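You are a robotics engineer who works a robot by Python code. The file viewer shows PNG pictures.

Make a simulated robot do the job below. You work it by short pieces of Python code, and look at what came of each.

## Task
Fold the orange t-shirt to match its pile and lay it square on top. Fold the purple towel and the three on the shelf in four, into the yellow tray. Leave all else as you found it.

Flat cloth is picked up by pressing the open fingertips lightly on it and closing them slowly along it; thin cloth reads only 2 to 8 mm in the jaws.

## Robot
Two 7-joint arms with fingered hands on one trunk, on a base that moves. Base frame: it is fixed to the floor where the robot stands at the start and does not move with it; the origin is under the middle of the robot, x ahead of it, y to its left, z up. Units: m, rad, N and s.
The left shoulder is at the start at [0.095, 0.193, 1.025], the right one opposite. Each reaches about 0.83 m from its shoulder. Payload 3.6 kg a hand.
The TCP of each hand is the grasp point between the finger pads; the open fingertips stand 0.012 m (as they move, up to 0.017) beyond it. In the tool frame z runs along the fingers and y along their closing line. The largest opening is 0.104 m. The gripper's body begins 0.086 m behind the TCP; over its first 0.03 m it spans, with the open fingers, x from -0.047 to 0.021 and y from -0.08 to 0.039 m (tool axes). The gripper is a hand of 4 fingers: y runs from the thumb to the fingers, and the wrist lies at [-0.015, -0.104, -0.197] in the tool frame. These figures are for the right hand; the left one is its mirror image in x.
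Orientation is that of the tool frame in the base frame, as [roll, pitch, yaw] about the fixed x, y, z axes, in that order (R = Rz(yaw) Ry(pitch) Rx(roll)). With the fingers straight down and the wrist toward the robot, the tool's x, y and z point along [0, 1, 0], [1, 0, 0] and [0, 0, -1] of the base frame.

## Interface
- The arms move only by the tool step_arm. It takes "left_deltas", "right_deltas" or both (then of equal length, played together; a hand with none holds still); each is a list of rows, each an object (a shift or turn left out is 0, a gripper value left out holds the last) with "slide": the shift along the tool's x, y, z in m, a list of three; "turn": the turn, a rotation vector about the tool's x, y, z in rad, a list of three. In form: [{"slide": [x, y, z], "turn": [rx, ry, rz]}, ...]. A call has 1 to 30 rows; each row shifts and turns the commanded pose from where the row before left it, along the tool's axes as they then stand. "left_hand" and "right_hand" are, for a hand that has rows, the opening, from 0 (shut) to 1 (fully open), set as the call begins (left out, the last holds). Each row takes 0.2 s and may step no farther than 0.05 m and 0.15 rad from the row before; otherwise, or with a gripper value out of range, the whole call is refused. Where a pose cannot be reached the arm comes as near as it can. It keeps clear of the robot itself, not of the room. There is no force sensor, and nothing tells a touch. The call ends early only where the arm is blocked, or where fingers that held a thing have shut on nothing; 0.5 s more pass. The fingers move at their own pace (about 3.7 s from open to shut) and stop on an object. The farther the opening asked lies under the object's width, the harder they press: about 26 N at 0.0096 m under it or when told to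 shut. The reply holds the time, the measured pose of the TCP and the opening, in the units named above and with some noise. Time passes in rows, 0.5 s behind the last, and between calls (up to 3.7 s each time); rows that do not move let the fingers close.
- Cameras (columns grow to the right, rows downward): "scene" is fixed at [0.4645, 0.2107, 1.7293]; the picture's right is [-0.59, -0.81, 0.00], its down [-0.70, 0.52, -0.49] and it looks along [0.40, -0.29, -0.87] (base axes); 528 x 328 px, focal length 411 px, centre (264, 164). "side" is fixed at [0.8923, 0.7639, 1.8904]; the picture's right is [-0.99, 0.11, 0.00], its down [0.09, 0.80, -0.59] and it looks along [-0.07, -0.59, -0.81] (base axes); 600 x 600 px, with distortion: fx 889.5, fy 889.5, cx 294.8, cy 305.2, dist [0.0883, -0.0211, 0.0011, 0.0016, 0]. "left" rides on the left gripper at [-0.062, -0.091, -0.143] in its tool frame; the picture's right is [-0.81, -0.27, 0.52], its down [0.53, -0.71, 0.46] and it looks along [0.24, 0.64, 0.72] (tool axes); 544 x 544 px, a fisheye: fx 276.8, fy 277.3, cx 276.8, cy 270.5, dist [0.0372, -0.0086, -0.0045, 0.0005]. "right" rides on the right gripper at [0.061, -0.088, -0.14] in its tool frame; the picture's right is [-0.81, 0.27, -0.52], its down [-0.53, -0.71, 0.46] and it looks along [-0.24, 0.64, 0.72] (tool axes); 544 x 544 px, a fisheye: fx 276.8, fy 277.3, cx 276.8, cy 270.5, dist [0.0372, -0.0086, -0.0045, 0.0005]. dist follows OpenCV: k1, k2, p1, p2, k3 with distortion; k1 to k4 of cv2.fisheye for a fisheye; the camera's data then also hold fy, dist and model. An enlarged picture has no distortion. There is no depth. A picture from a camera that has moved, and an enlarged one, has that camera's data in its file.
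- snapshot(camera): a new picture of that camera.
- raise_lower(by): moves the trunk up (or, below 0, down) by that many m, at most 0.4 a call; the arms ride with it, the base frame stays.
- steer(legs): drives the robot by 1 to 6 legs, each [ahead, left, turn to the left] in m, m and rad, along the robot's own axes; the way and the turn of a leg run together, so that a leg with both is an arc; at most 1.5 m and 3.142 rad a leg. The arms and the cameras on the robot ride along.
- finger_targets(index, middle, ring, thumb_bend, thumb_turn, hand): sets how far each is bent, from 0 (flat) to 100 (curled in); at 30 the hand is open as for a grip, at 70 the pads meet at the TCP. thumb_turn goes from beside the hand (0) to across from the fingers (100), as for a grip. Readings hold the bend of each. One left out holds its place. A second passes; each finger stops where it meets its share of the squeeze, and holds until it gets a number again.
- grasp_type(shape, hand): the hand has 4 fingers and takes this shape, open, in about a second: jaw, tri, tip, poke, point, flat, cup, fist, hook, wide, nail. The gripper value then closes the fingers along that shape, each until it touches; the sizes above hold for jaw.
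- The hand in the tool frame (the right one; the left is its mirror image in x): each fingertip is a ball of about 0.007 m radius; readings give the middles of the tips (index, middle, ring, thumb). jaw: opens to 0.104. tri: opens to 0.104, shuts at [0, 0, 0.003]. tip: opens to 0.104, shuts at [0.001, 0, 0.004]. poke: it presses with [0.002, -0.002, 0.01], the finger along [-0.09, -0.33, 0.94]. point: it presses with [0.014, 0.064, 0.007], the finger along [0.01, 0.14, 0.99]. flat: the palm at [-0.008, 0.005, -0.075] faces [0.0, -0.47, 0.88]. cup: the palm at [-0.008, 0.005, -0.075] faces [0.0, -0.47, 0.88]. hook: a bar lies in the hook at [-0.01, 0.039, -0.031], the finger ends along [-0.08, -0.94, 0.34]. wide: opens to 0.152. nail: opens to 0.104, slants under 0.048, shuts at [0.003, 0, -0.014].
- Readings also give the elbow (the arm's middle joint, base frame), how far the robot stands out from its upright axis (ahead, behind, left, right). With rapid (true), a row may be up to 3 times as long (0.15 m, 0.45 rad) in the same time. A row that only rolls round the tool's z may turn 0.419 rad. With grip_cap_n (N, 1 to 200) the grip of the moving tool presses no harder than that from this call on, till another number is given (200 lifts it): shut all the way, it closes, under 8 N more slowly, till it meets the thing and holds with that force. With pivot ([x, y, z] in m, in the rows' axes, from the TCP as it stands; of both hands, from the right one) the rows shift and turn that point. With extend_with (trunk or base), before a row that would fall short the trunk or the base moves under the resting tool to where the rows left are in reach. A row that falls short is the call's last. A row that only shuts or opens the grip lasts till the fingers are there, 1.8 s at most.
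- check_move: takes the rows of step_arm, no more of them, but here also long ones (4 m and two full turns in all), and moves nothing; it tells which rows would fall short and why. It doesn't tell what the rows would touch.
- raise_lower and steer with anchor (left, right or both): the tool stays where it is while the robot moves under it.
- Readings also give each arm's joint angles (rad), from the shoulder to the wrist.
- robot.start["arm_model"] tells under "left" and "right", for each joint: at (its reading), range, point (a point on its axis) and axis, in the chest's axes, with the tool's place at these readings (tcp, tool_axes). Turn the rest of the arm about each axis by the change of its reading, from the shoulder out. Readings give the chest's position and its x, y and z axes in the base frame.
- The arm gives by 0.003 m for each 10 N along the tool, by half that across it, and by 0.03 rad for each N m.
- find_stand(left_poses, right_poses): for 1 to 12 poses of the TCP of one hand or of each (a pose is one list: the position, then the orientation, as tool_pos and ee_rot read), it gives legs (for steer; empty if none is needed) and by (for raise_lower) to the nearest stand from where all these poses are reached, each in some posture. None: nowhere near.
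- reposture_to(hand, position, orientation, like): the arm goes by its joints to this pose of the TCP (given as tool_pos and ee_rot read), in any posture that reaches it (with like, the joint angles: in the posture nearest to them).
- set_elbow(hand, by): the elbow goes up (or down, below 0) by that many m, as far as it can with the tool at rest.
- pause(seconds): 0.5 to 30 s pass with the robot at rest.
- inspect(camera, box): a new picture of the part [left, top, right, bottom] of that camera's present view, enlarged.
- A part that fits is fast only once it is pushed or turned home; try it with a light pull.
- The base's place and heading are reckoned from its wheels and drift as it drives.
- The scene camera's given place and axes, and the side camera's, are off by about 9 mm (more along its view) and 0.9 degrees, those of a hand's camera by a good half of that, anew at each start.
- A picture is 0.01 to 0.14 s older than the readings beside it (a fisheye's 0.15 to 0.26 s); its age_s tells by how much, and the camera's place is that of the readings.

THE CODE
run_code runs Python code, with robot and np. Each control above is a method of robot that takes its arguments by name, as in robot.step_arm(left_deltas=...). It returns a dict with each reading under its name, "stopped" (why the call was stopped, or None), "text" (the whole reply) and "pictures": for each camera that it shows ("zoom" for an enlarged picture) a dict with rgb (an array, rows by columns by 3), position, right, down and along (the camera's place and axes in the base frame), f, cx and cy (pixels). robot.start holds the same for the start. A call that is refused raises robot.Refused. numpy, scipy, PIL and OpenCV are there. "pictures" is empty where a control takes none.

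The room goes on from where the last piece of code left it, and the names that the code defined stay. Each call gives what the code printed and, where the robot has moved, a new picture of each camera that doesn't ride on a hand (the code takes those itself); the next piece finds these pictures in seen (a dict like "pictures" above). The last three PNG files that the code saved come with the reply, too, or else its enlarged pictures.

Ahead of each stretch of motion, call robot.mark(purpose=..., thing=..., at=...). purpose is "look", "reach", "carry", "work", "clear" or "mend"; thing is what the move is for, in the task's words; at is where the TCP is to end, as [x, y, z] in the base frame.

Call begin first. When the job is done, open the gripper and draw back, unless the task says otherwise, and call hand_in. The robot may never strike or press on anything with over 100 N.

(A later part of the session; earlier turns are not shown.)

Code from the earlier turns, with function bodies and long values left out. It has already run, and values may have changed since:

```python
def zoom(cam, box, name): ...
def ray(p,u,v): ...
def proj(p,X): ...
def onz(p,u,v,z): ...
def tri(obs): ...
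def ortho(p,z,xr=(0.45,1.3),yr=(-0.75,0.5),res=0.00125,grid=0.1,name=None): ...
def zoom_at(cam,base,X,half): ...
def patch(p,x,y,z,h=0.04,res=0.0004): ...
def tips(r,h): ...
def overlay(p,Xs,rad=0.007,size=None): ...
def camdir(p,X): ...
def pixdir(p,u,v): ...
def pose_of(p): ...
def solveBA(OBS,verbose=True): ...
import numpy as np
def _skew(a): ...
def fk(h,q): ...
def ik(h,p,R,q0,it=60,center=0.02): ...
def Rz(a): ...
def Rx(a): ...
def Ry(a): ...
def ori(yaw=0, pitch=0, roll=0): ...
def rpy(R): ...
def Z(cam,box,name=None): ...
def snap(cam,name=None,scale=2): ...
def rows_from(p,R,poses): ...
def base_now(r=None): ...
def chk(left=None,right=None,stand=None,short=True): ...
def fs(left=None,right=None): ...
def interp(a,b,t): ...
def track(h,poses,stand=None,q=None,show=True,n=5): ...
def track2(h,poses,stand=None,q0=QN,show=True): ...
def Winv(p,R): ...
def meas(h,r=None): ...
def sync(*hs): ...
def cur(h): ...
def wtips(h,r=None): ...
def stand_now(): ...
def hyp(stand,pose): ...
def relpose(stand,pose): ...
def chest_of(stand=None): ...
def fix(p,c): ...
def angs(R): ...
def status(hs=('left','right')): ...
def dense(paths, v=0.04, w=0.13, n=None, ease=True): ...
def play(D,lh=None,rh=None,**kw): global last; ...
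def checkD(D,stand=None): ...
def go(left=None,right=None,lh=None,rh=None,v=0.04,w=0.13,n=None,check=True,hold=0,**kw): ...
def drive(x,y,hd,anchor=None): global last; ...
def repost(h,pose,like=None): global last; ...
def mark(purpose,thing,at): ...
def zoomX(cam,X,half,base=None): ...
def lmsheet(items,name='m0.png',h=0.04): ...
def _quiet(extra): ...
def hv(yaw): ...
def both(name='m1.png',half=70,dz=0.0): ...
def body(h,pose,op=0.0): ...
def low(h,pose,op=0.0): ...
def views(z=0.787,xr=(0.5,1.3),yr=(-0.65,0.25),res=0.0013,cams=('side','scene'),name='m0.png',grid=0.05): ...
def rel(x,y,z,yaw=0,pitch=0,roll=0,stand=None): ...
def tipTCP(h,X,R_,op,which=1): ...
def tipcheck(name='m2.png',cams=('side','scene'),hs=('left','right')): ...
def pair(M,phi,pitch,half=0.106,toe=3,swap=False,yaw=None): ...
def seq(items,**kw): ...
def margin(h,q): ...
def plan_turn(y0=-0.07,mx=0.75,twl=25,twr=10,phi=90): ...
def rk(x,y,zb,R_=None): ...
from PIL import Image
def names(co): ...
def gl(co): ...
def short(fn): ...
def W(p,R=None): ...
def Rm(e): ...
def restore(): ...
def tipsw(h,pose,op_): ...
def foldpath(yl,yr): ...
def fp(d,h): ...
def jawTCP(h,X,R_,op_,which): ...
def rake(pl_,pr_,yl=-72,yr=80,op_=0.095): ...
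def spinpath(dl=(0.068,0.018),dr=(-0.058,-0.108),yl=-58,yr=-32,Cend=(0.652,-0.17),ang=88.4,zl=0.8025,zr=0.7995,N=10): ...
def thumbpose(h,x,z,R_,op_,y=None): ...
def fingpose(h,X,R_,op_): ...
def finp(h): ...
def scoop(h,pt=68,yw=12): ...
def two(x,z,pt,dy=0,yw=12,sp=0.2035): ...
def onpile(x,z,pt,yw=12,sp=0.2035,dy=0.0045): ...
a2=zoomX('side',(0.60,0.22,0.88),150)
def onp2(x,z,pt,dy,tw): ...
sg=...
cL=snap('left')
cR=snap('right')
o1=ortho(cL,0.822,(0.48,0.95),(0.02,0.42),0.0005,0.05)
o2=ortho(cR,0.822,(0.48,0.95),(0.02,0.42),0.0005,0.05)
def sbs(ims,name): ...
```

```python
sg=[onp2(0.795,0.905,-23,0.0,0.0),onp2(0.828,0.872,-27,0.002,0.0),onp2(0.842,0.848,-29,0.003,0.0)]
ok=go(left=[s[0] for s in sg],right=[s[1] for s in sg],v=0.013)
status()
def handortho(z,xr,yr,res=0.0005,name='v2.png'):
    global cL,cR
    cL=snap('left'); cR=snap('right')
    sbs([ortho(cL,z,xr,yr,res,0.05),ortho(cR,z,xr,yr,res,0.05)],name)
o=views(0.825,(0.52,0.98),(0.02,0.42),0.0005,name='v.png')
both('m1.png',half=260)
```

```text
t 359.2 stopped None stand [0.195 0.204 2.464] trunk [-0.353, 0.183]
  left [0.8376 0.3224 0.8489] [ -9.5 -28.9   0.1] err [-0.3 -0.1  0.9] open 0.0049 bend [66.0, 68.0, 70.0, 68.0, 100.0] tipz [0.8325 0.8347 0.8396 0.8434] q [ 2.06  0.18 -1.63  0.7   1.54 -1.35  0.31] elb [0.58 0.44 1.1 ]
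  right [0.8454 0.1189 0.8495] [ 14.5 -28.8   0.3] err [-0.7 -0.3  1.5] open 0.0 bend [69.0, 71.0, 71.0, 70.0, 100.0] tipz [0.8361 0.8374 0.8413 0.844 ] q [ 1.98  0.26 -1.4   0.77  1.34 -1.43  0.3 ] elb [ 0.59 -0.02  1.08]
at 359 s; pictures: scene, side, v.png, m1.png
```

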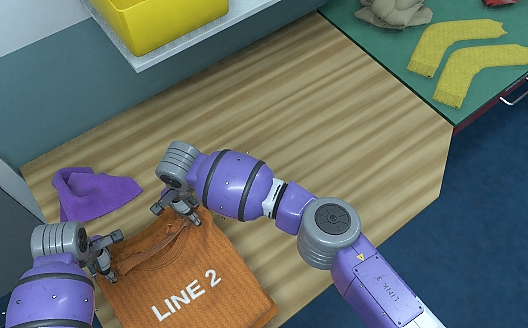

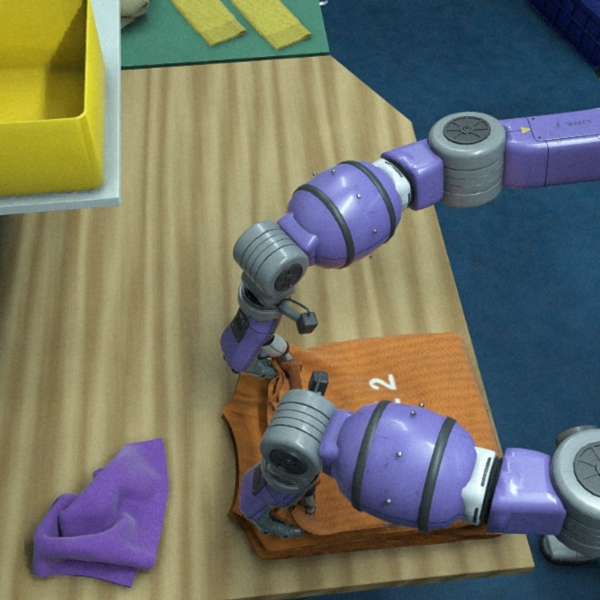

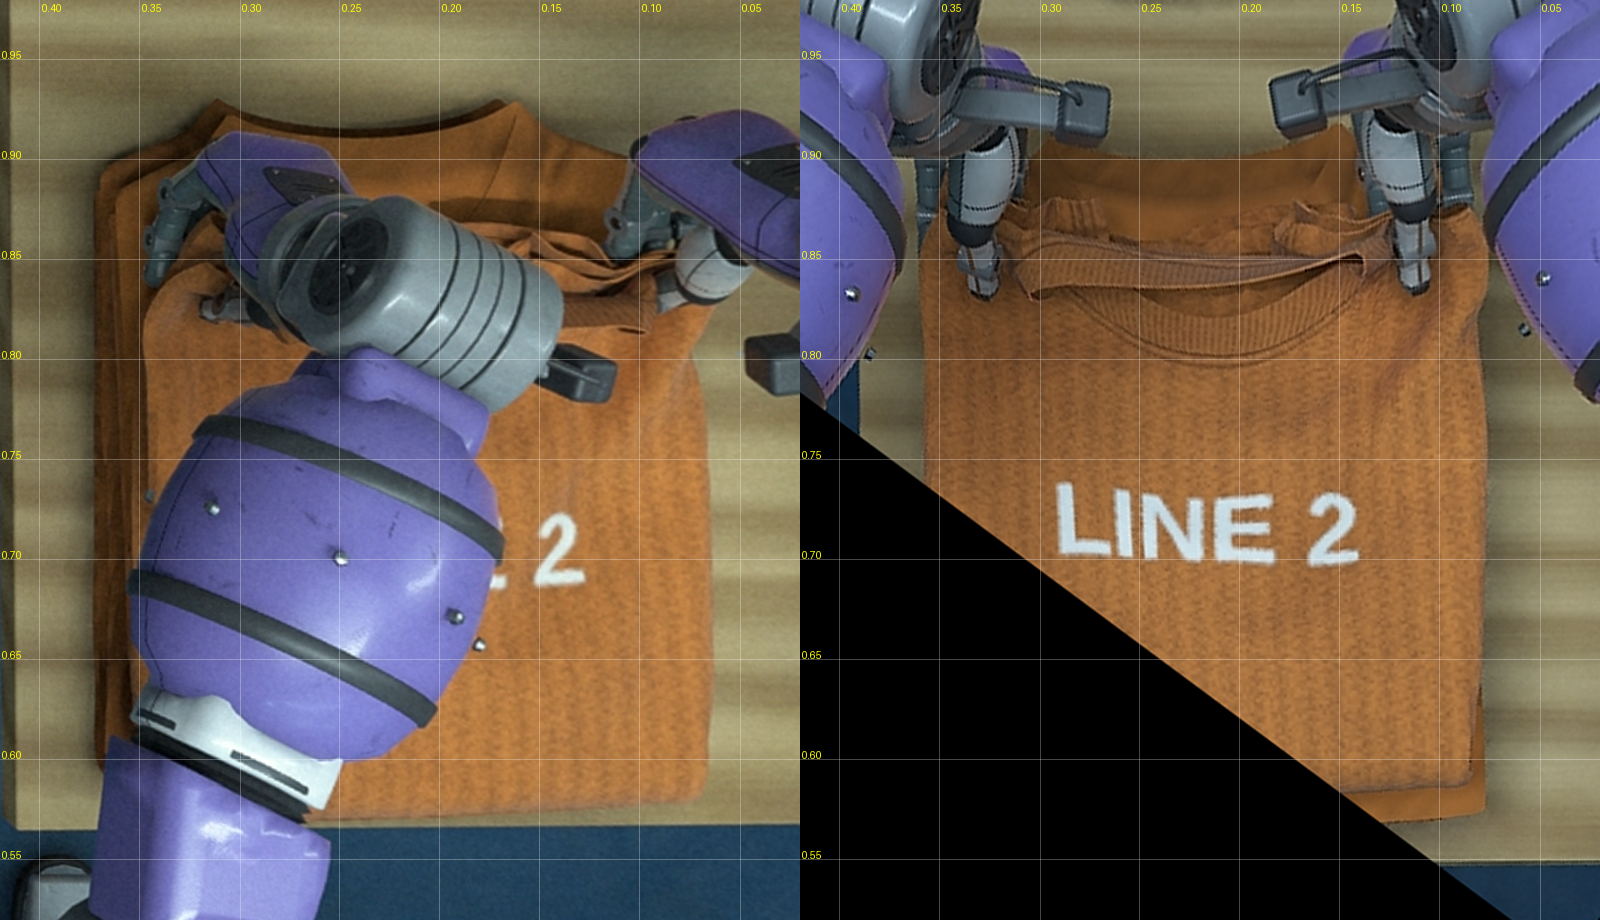

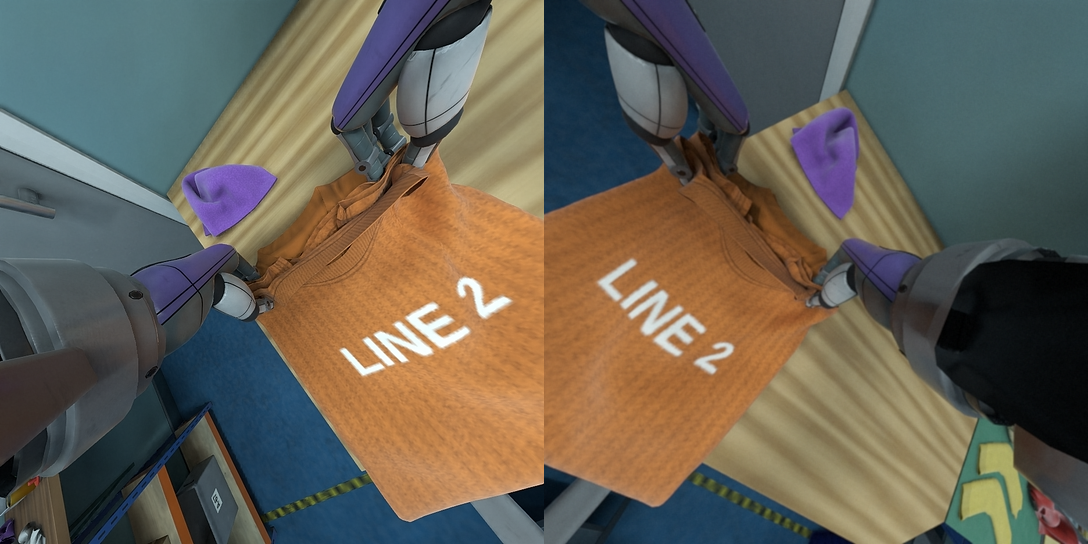

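```python
mark('clear','orange t-shirt',(0.94,0.32,0.88))
def thp(x,z,pt,op_):
    l_,r_=onpile(x,z,pt,dy=0.003)
    return (jawTCP('left',l_[0]+[0,-0.002,0],l_[1],op_,'thumb'),l_[1]),(jawTCP('right',r_[0]+[0,0.002,0],r_[1],op_,'thumb'),r_[1])
sg=[thp(0.833,0.848,-21,0.02),thp(0.835,0.846,-12,0.04)]
ok=go(left=[s[0] for s in sg],right=[s[1] for s in sg],n=7,lh=0.39,rh=0.39)
sg=[thp(0.86,0.841,-2,0.04),thp(0.885,0.838,6,0.04)]
ok=go(left=[s[0] for s in sg],right=[s[1] for s in sg],v=0.011,w=0.06)
status()
o=views(0.825,(0.52,0.98),(0.02,0.42),0.0005,name='v.png')
both('m1.png',half=200)
```

```text
t 362.9 stopped None stand [0.195 0.204 2.464] trunk [-0.353, 0.183]
  left [0.908  0.3172 0.8441] [-9.6  5.8  0. ] err [-0.1 -0.4  0.2] open 0.0407 bend [54.0, 54.0, 55.0, 54.0, 100.0] tipz [0.8356 0.8366 0.8402 0.8306] q [ 2.01  0.42 -1.7   1.17  1.03 -0.78  0.8 ] elb [0.56 0.51 1.09]
  right [0.9153 0.1297 0.845 ] [14.4  6.2  0.1] err [-0.5 -0.   1.1] open 0.0416 bend [54.0, 54.0, 54.0, 53.0, 100.0] tipz [0.8368 0.8372 0.8408 0.8319] q [ 1.87  0.49 -1.44  1.21  0.92 -0.87  0.69] elb [ 0.57 -0.09  1.06]
at 363 s; pictures: scene, side, v.png, m1.png
```

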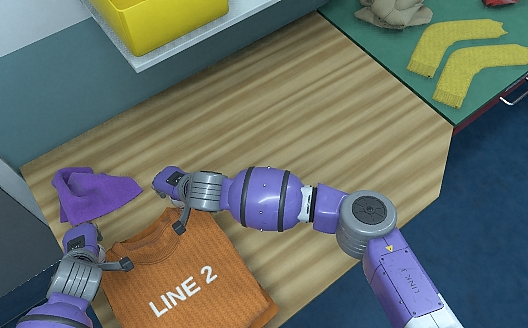

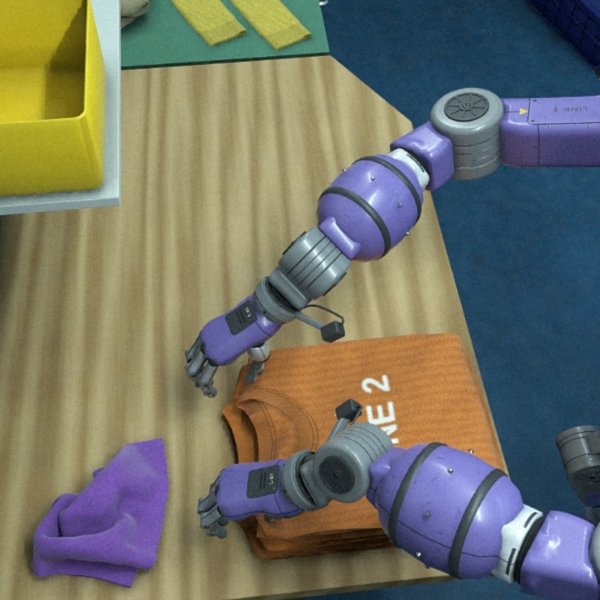

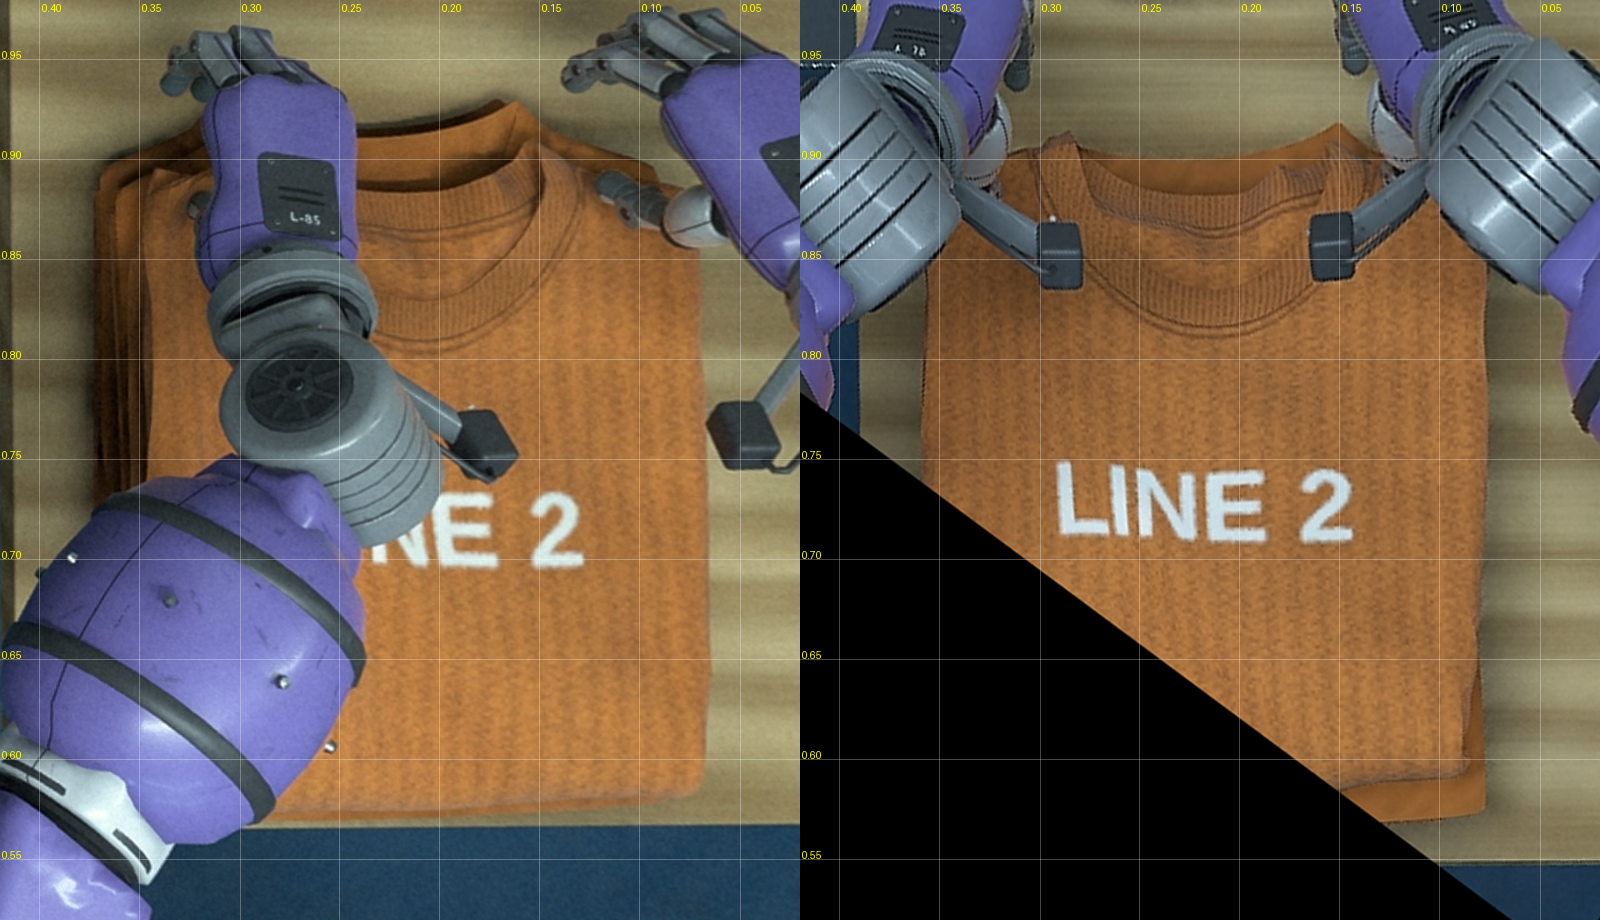

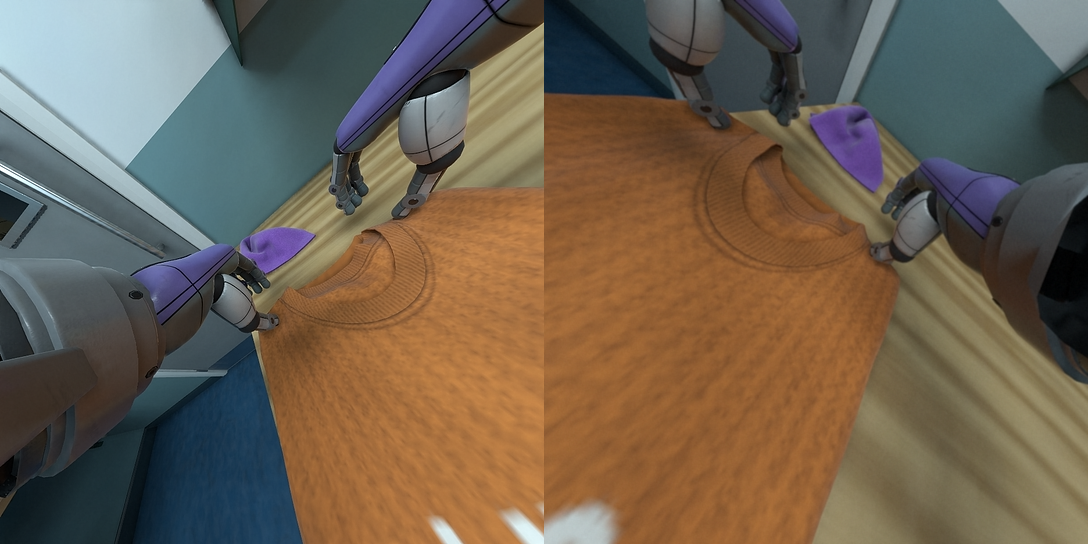

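```python
s0=thp(0.895,0.852,9,0.04)
ok=go(left=[s0[0],((0.95,0.335,0.90),ori(-8,14)),((0.96,0.35,0.95),ori(-8,18))],right=[s0[1],((0.93,0.10,0.90),ori(14,12)),((0.88,-0.01,0.95),ori(14,12))],v=0.025)
status()
o=views(0.832,(0.52,0.98),(0.02,0.42),0.0005,name='v.png')
a2=zoomX('side',(0.76,0.22,0.82),175); Image.fromarray(a2['rgb']).resize((1000,1000),Image.LANCZOS).save('za.png')
both('m1.png',half=260)
```

```text
t 365.6 stopped None stand [0.195 0.204 2.464] trunk [-0.353, 0.183]
  left [0.9602 0.3503 0.9508] [-8. 18.  0.] err [0.2 0.3 0.8] open 0.0394 bend [54.0, 54.0, 55.0, 56.0, 100.0] tipz [0.9482 0.9493 0.9527 0.9321] q [ 2.13  0.47 -1.63  1.13  1.   -0.71  0.77] elb [0.55 0.53 1.12]
  right [ 0.8792 -0.0107  0.9515] [14.  12.  -0.1] err [-0.8 -0.7  1.5] open 0.0416 bend [54.0, 54.0, 54.0, 53.0, 100.0] tipz [0.946  0.9465 0.9502 0.9357] q [ 1.97  0.95 -1.35  1.57  1.09 -0.9   0.54] elb [ 0.5  -0.21  1.1 ]
at 366 s; pictures: scene, side, v.png, za.png, m1.png
```

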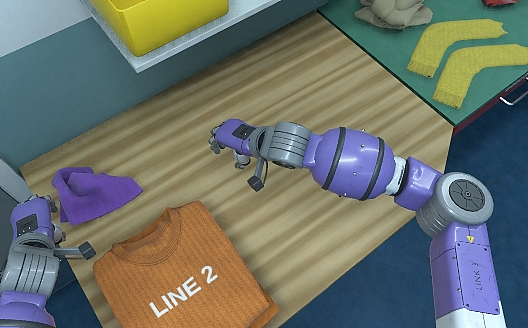

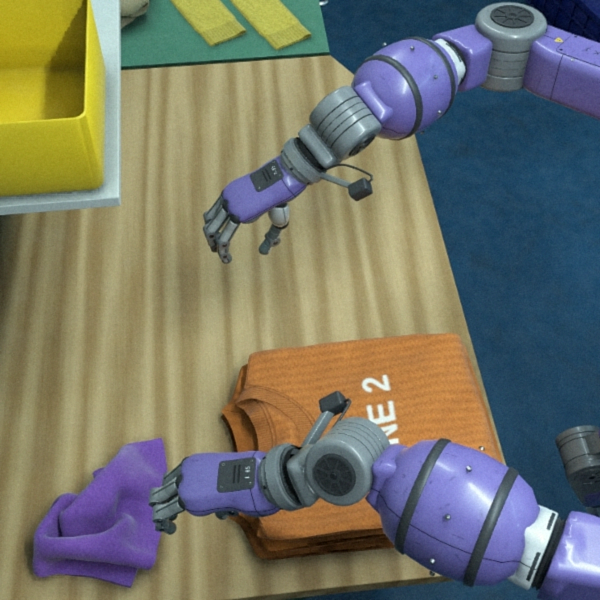

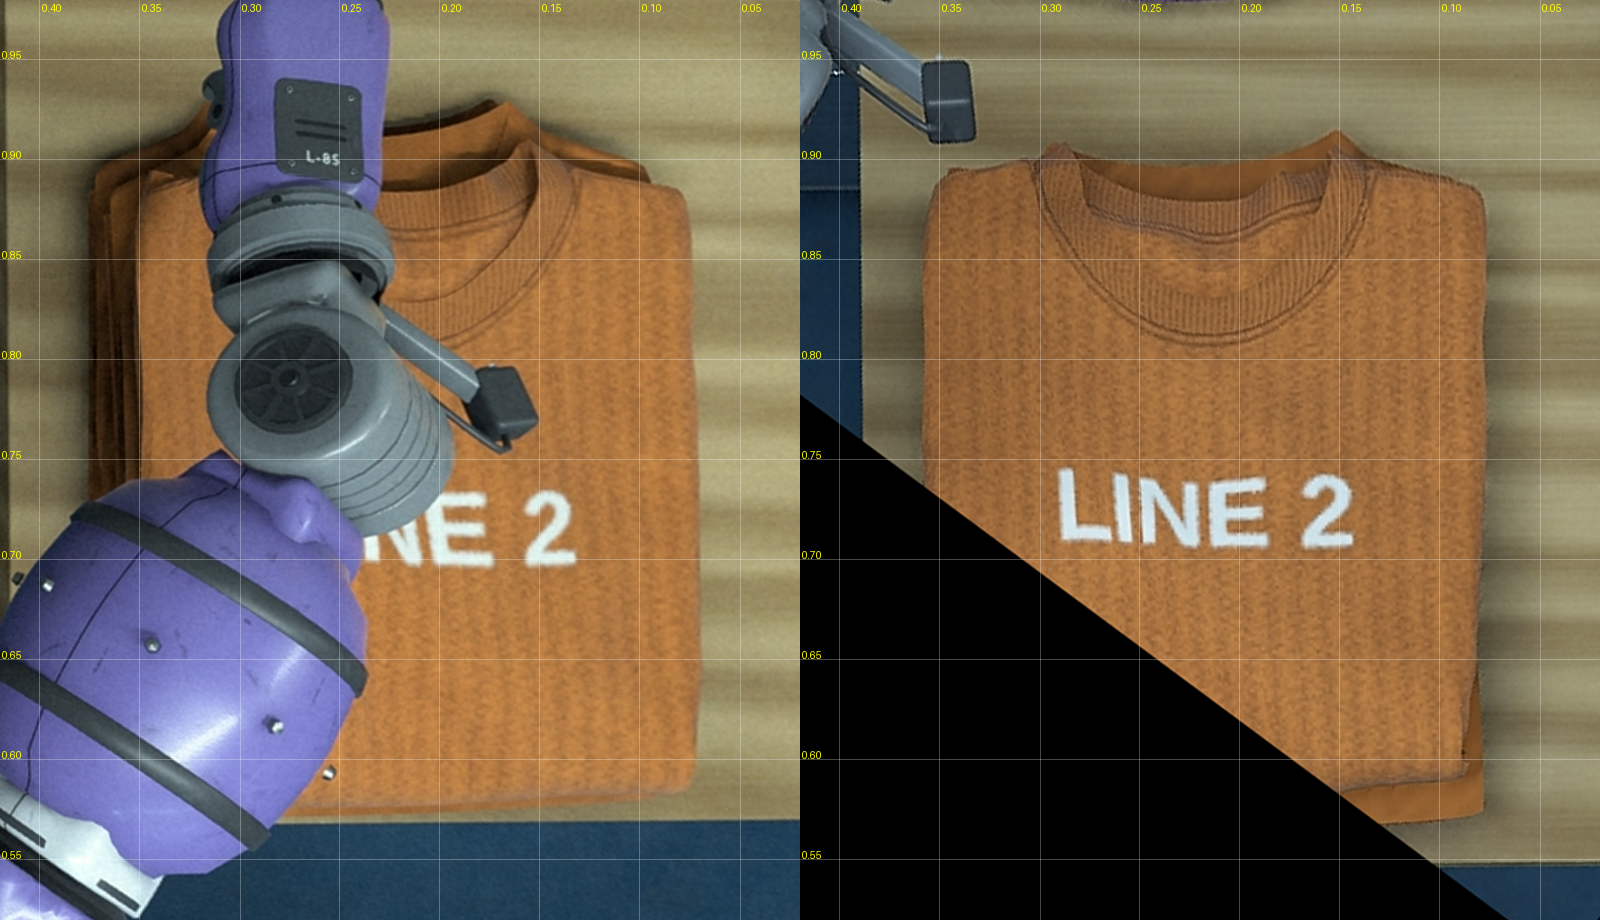

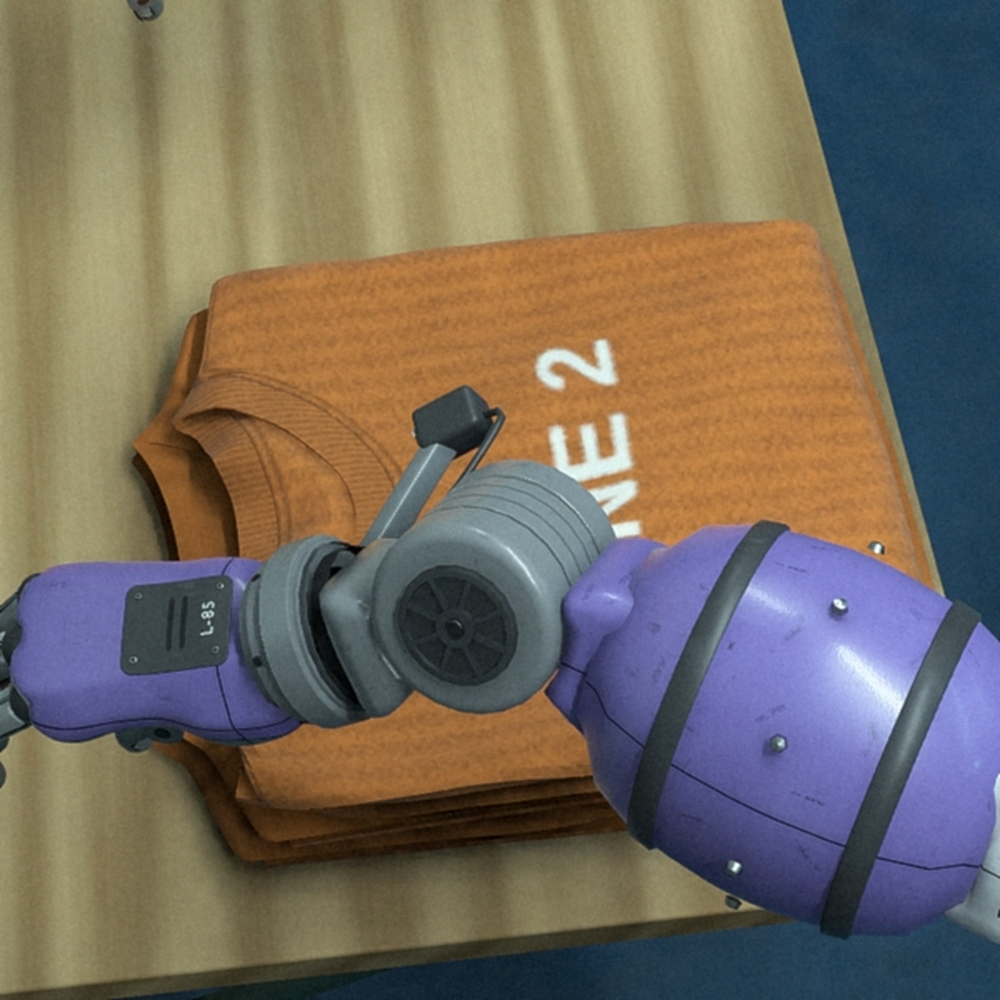

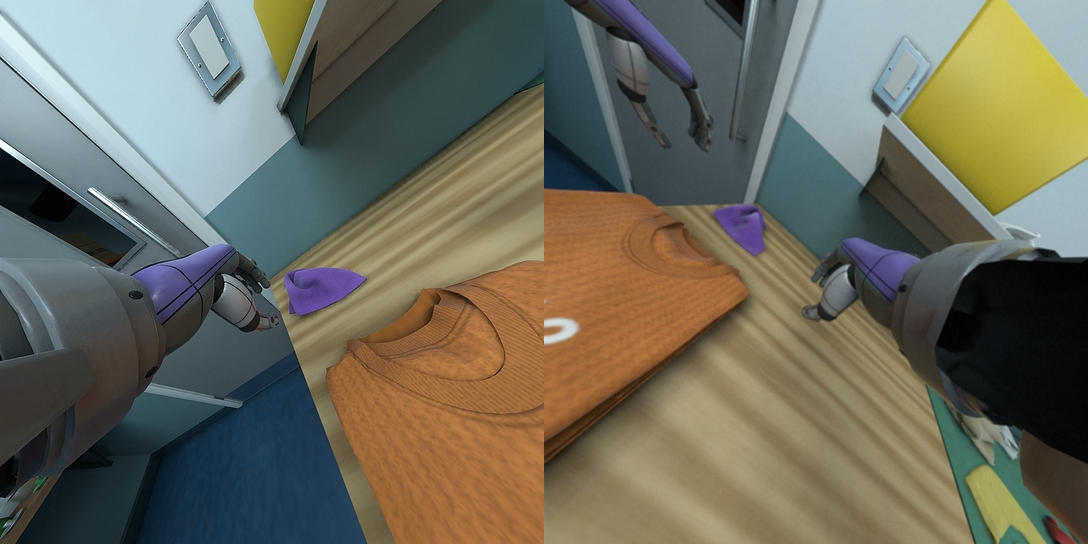

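```python
XT=(1.10,0.28,0.80)
a2=zoomX('side',XT,85); b2=zoomX('scene',XT,42); cL=zoomX('left',XT,70); cR=zoomX('right',XT,46)
def big(p_,s=1.6): return Image.fromarray(p_['rgb']).resize((int(p_['rgb'].shape[1]*s),int(p_['rgb'].shape[0]*s)),Image.LANCZOS)
sbs([big(a2,1.5),big(b2,2)],'za.png'); sbs([big(cL,1.5),big(cR,1.5)],'zb.png')
```

```text
at 366 s; pictures: za.png, zb.png
```

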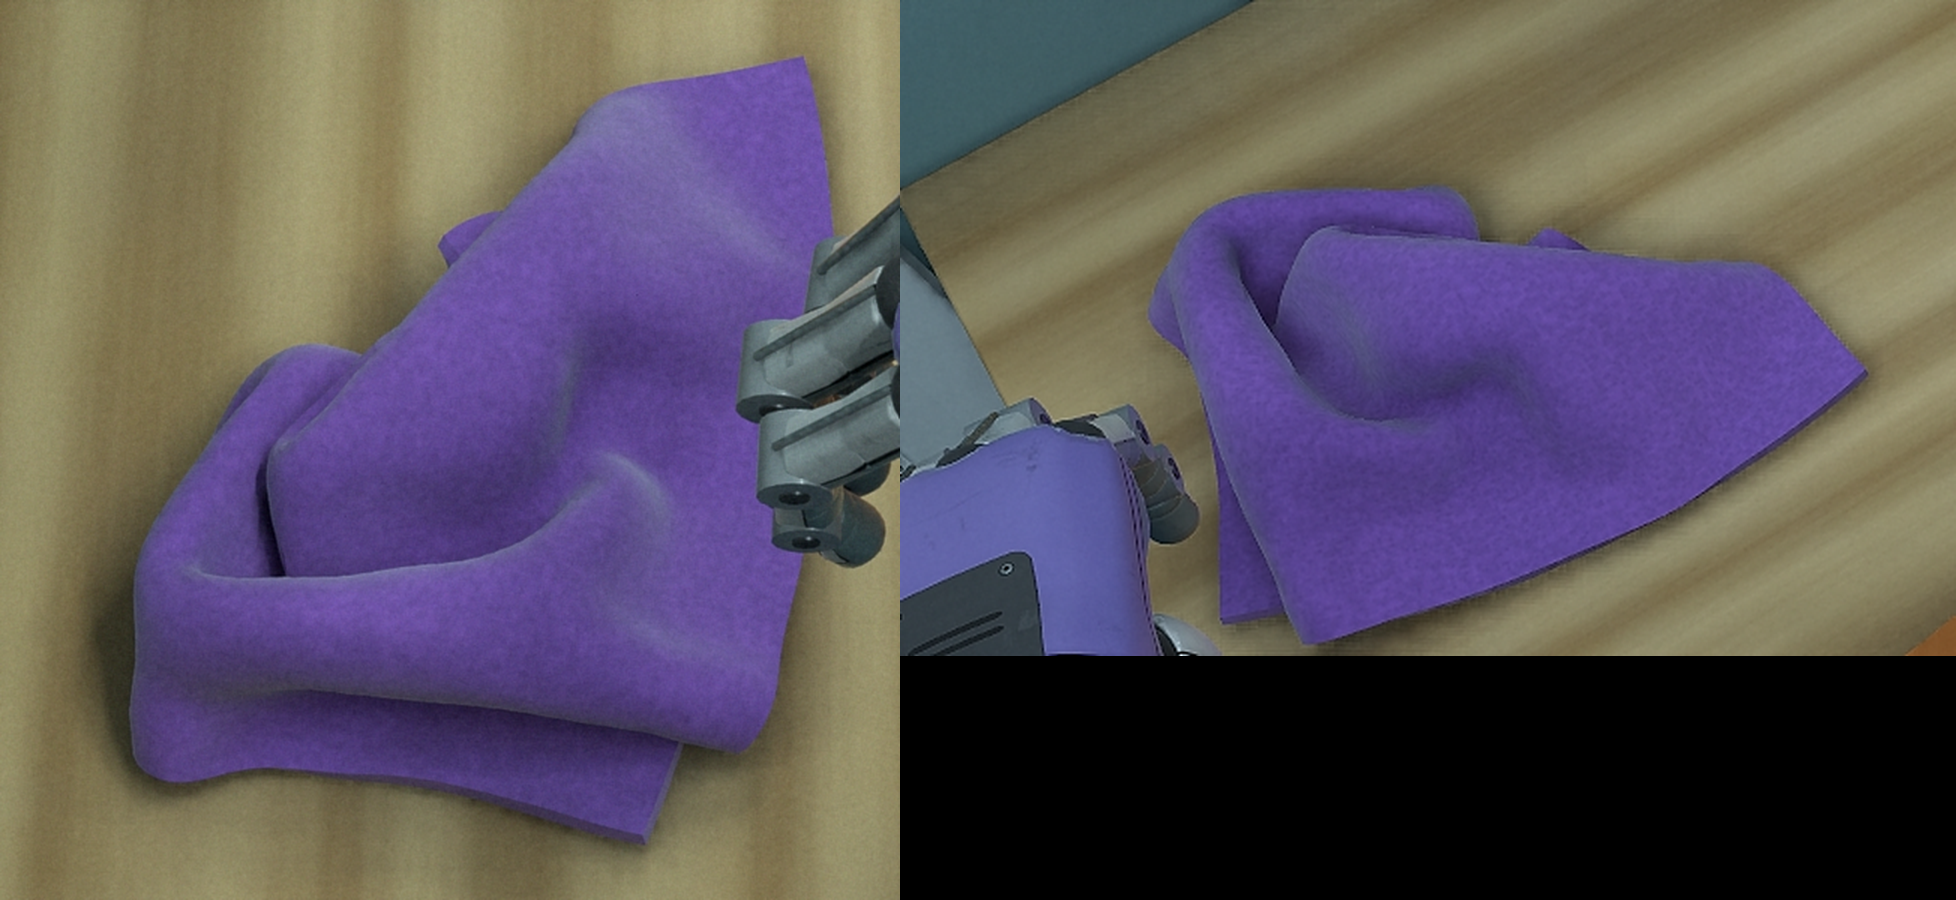

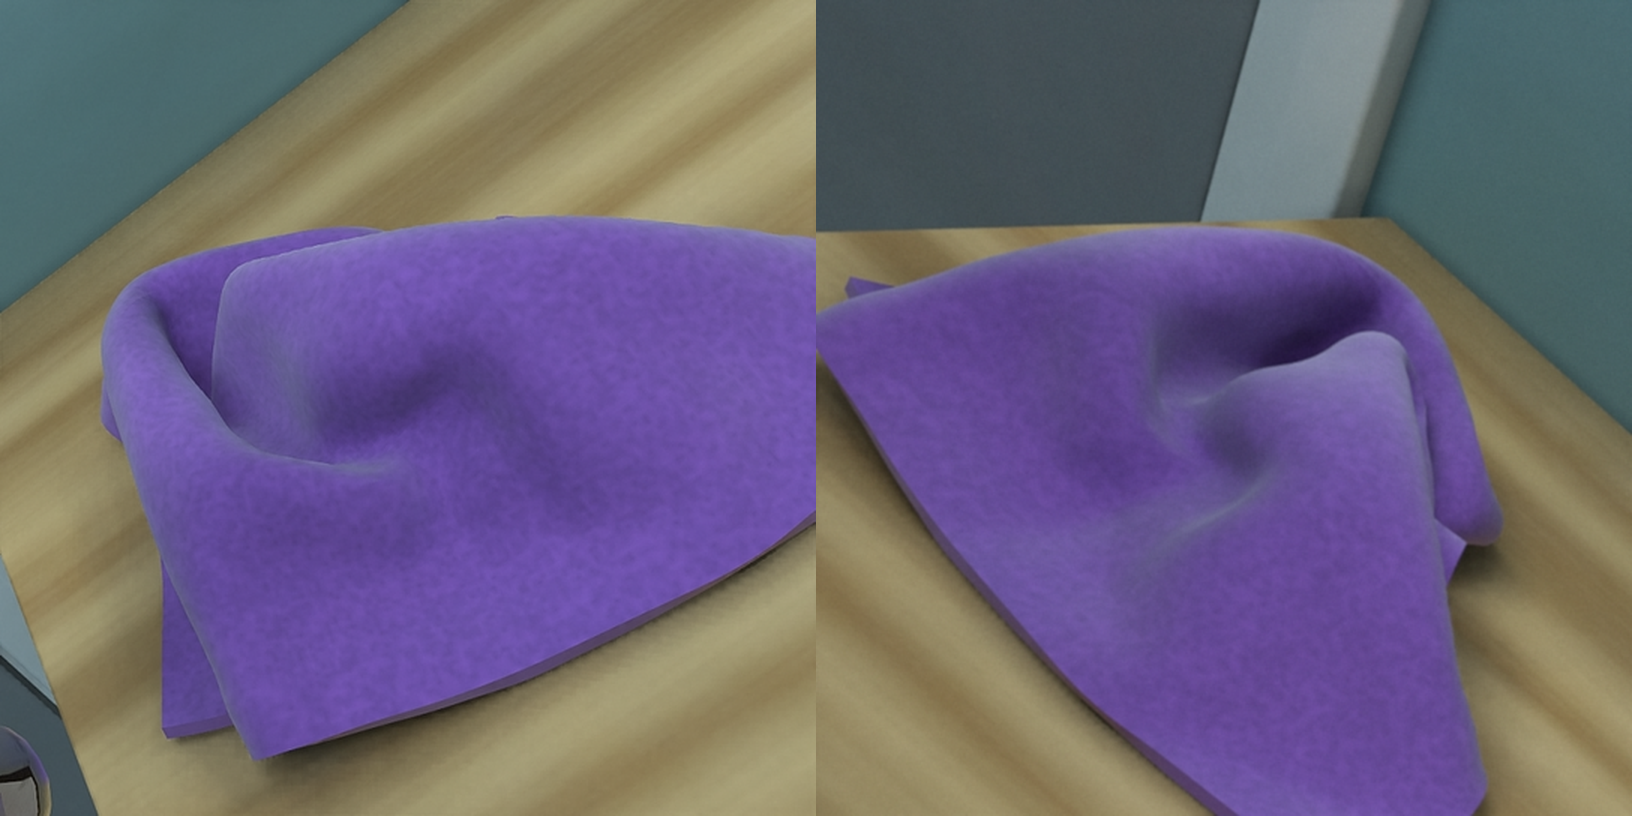

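```python
def T2(*obs):
    X,e=tri(list(obs)); return np.round(X,4),np.round(max(e),4)
print('A',T2((a2,804/1.5,57/1.5),(b2,(1866-900)/2,372/2)))
print('B',T2((a2,645/1.5,836/1.5),(b2,(1220-900)/2,618/2),(cL,163/1.5,727/1.5)))
print('Zfold',T2((a2,748/1.5,748/1.5),(b2,(1310-900)/2,643/2),(cL,262/1.5,757/1.5)))
print('C tip',T2((a2,440/1.5,240/1.5),(b2,(1548-900)/2,230/2),(cR,(1466-816)/1.5,543/1.5)))
o=views(0.786,(0.95,1.25),(0.1,0.42),0.0004,name='v.png')
```

```text
A (array([1.0144, 0.1731, 0.7845]), np.float64(0.0004))
B (array([1.0555, 0.3733, 0.7897]), np.float64(0.0032))
Zfold (array([1.0314, 0.3546, 0.7898]), np.float64(0.0033))
C tip (array([1.1015, 0.2308, 0.8166]), np.float64(0.0017))
at 366 s; pictures: v.png
```

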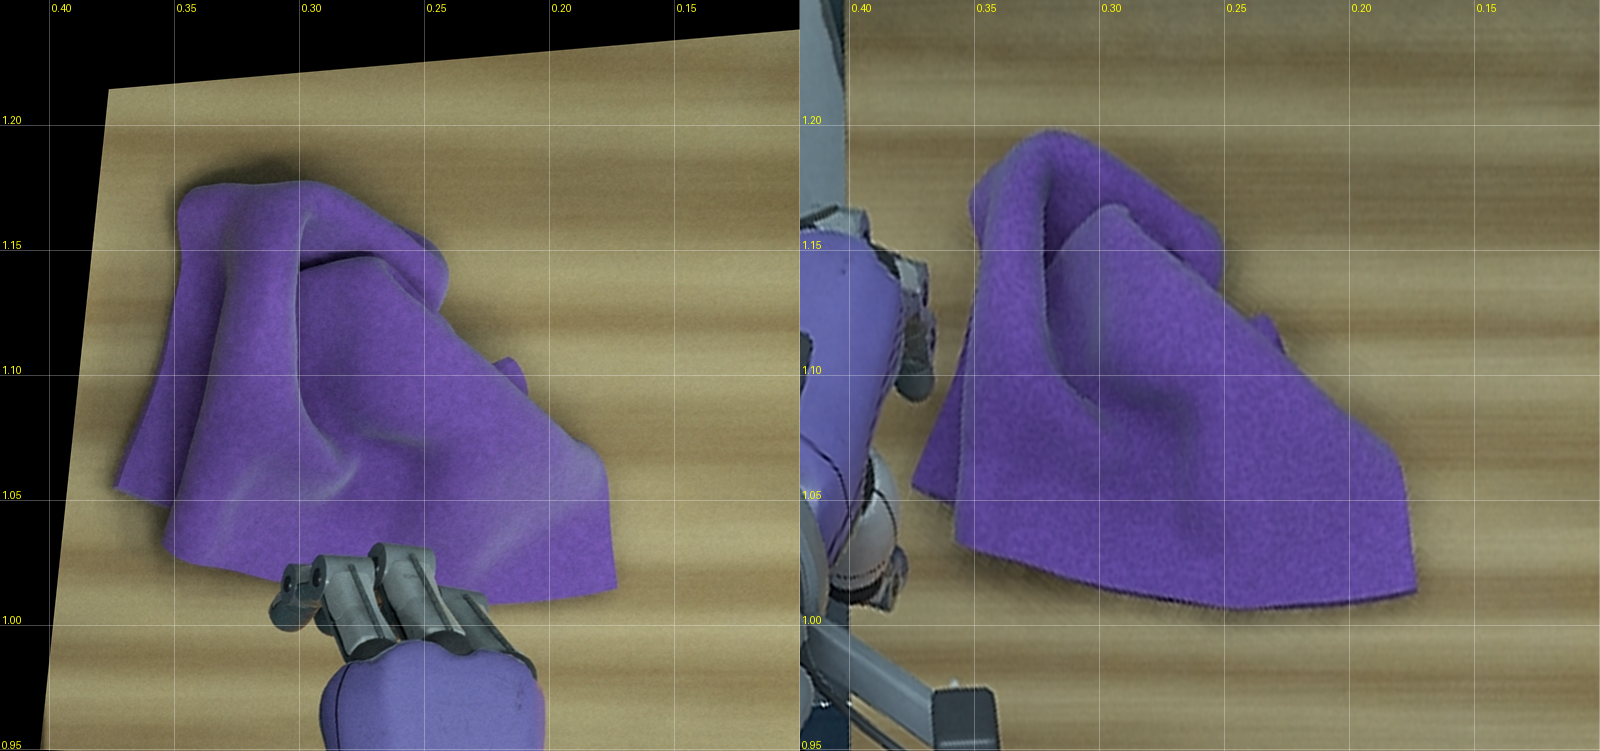

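```python
RA=ori(8,2.5); PA=np.array([1.028,0.197,0.7928])
print(np.round(tipsw('right',(PA,RA),0.040),3))
for st in [(0.38,0.15,0),(0.38,0.2,0),(0.40,0.12,0)]:
    print(st,chk(right=[((0.98,0.05,0.92),ori(14,8)),(PA+[0,0,0.05],RA),(PA,RA),((1.0,0.17,0.9),ori(12,10)),((0.95,0.13,1.05),ori(14,20)),((0.93,0.12,1.15),ori(14,25))],stand=st)[:300])
```

```text
[[1.054 0.207 0.79 ]
 [1.056 0.19  0.79 ]
 [1.06  0.173 0.794]
 [1.    0.193 0.789]]
(0.38, 0.15, 0) every row is in reach
(0.38, 0.2, 0) every row is in reach
(0.4, 0.12, 0) every row is in reach
at 366 s; pictures: scene, side
```

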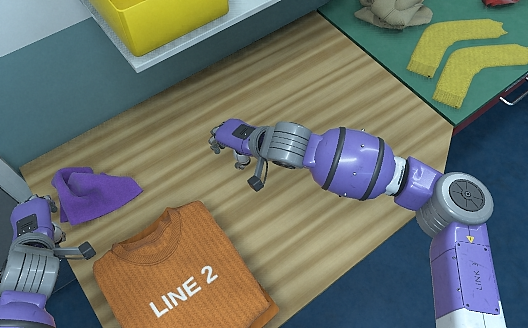

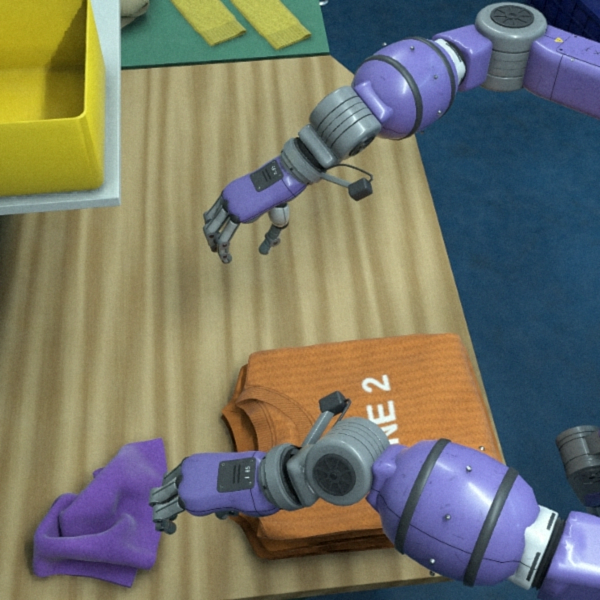

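```python
mark('reach','purple towel',tuple(PA))
drive(0.38,0.18,0,anchor='both')
PA=np.array([1.029,0.195,0.7928])
ok=go(right=[((0.97,0.11,0.91),ori(12,8)),(PA+[-0.004,-0.004,0.04],RA),(PA+[0,0,0.004],RA)],left=[((0.96,0.40,0.95),ori(-15,18)),((0.96,0.43,0.95),ori(-22,18)),((0.96,0.44,0.95),ori(-25,18))],rh=0.385,v=0.03)
status()
tipcheck()
both('m1.png',half=110)
```

```text
t 372.8 stopped None stand [0.38  0.178 0.458] trunk [-0.352, 0.184]
  left [0.9606 0.4405 0.9498] [-25.   18.3  -0.1] err [ 0.6  0.5 -0.2] open 0.0394 bend [54.0, 54.0, 55.0, 56.0, 100.0] tipz [0.9473 0.9484 0.9518 0.931 ] q [ 2.19  1.29 -1.7   1.91  1.29 -0.56  0.34] elb [0.57 0.66 1.12]
  right [1.0294 0.195  0.7965] [ 8.1  2.7 -0.1] err [ 0.4  0.  -0.3] open 0.0416 bend [54.0, 54.0, 54.0, 53.0, 100.0] tipz [0.7867 0.7871 0.7908 0.7851] q [ 1.78  0.28 -1.47  1.32  0.66 -1.1   1.07] elb [ 0.75 -0.07  1.02]
at 373 s; pictures: scene, side, m2.png, m1.png
```

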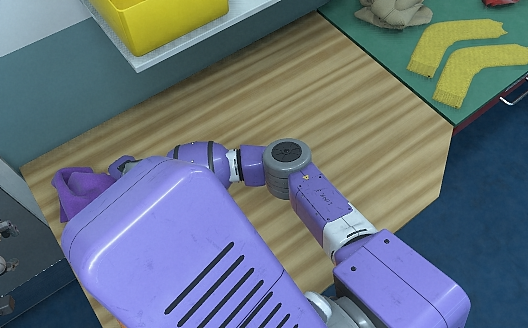

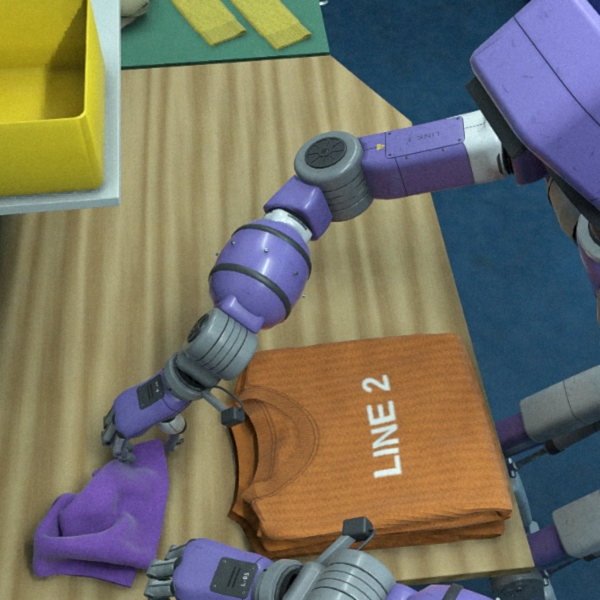

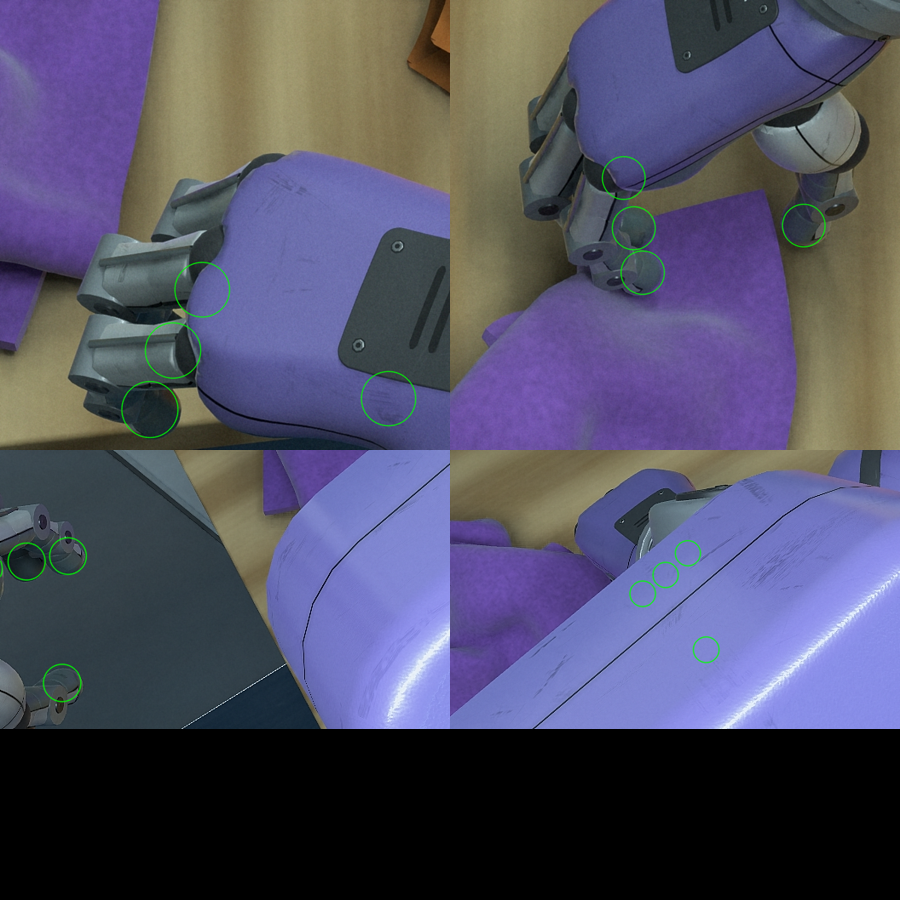

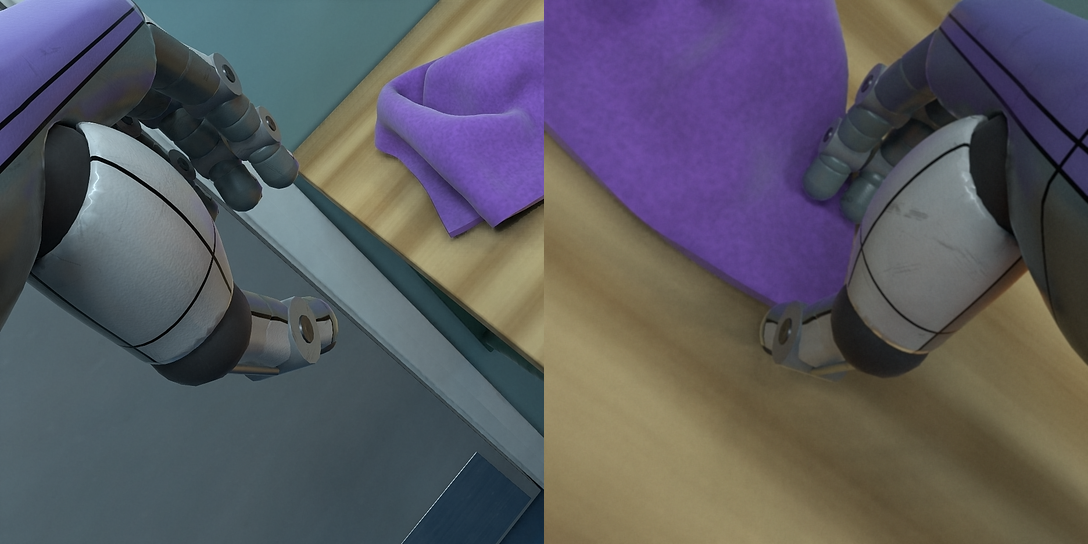

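```python
PA=np.array([1.030,0.194,0.7922])
ok=go(right=[(PA,RA)],n=2)
status(['right'])
ok=go(right=[(PA,RA)],rh=0,n=7,hold=2)
mark('carry','purple towel',(0.93,0.12,1.25))
ok=go(right=[(PA+[0,0,0.02],RA),(PA+[-0.005,0.0,0.07],ori(10,6))],v=0.018)
status(['right'])
both('m1.png',half=140)
a2=zoomX('side',(1.07,0.26,0.82),95); big(a2,1.5).save('za.png')
```

```text
t 373.5 stopped None stand [0.38  0.178 0.458] trunk [-0.352, 0.184]
  right [1.0308 0.1944 0.7931] [8.1 2.8 0. ] err [0.8 0.4 0.9] open 0.0416 bend [55.0, 55.0, 54.0, 53.0, 100.0] tipz [0.7833 0.7837 0.7873 0.7817] q [ 1.78  0.28 -1.47  1.31  0.65 -1.09  1.06] elb [ 0.75 -0.07  1.02]
t 379.1 stopped None stand [0.38  0.178 0.458] trunk [-0.352, 0.184]
  right [1.0253 0.1931 0.862 ] [10.   5.9 -0.2] err [ 0.3 -0.9 -0.2] open 0.0 bend [69.0, 71.0, 72.0, 69.0, 100.0] tipz [0.8502 0.8511 0.8546 0.8497] q [ 1.87  0.35 -1.43  1.48  0.69 -1.18  1.06] elb [ 0.75 -0.09  1.05]
at 379 s; pictures: scene, side, m1.png, za.png
```

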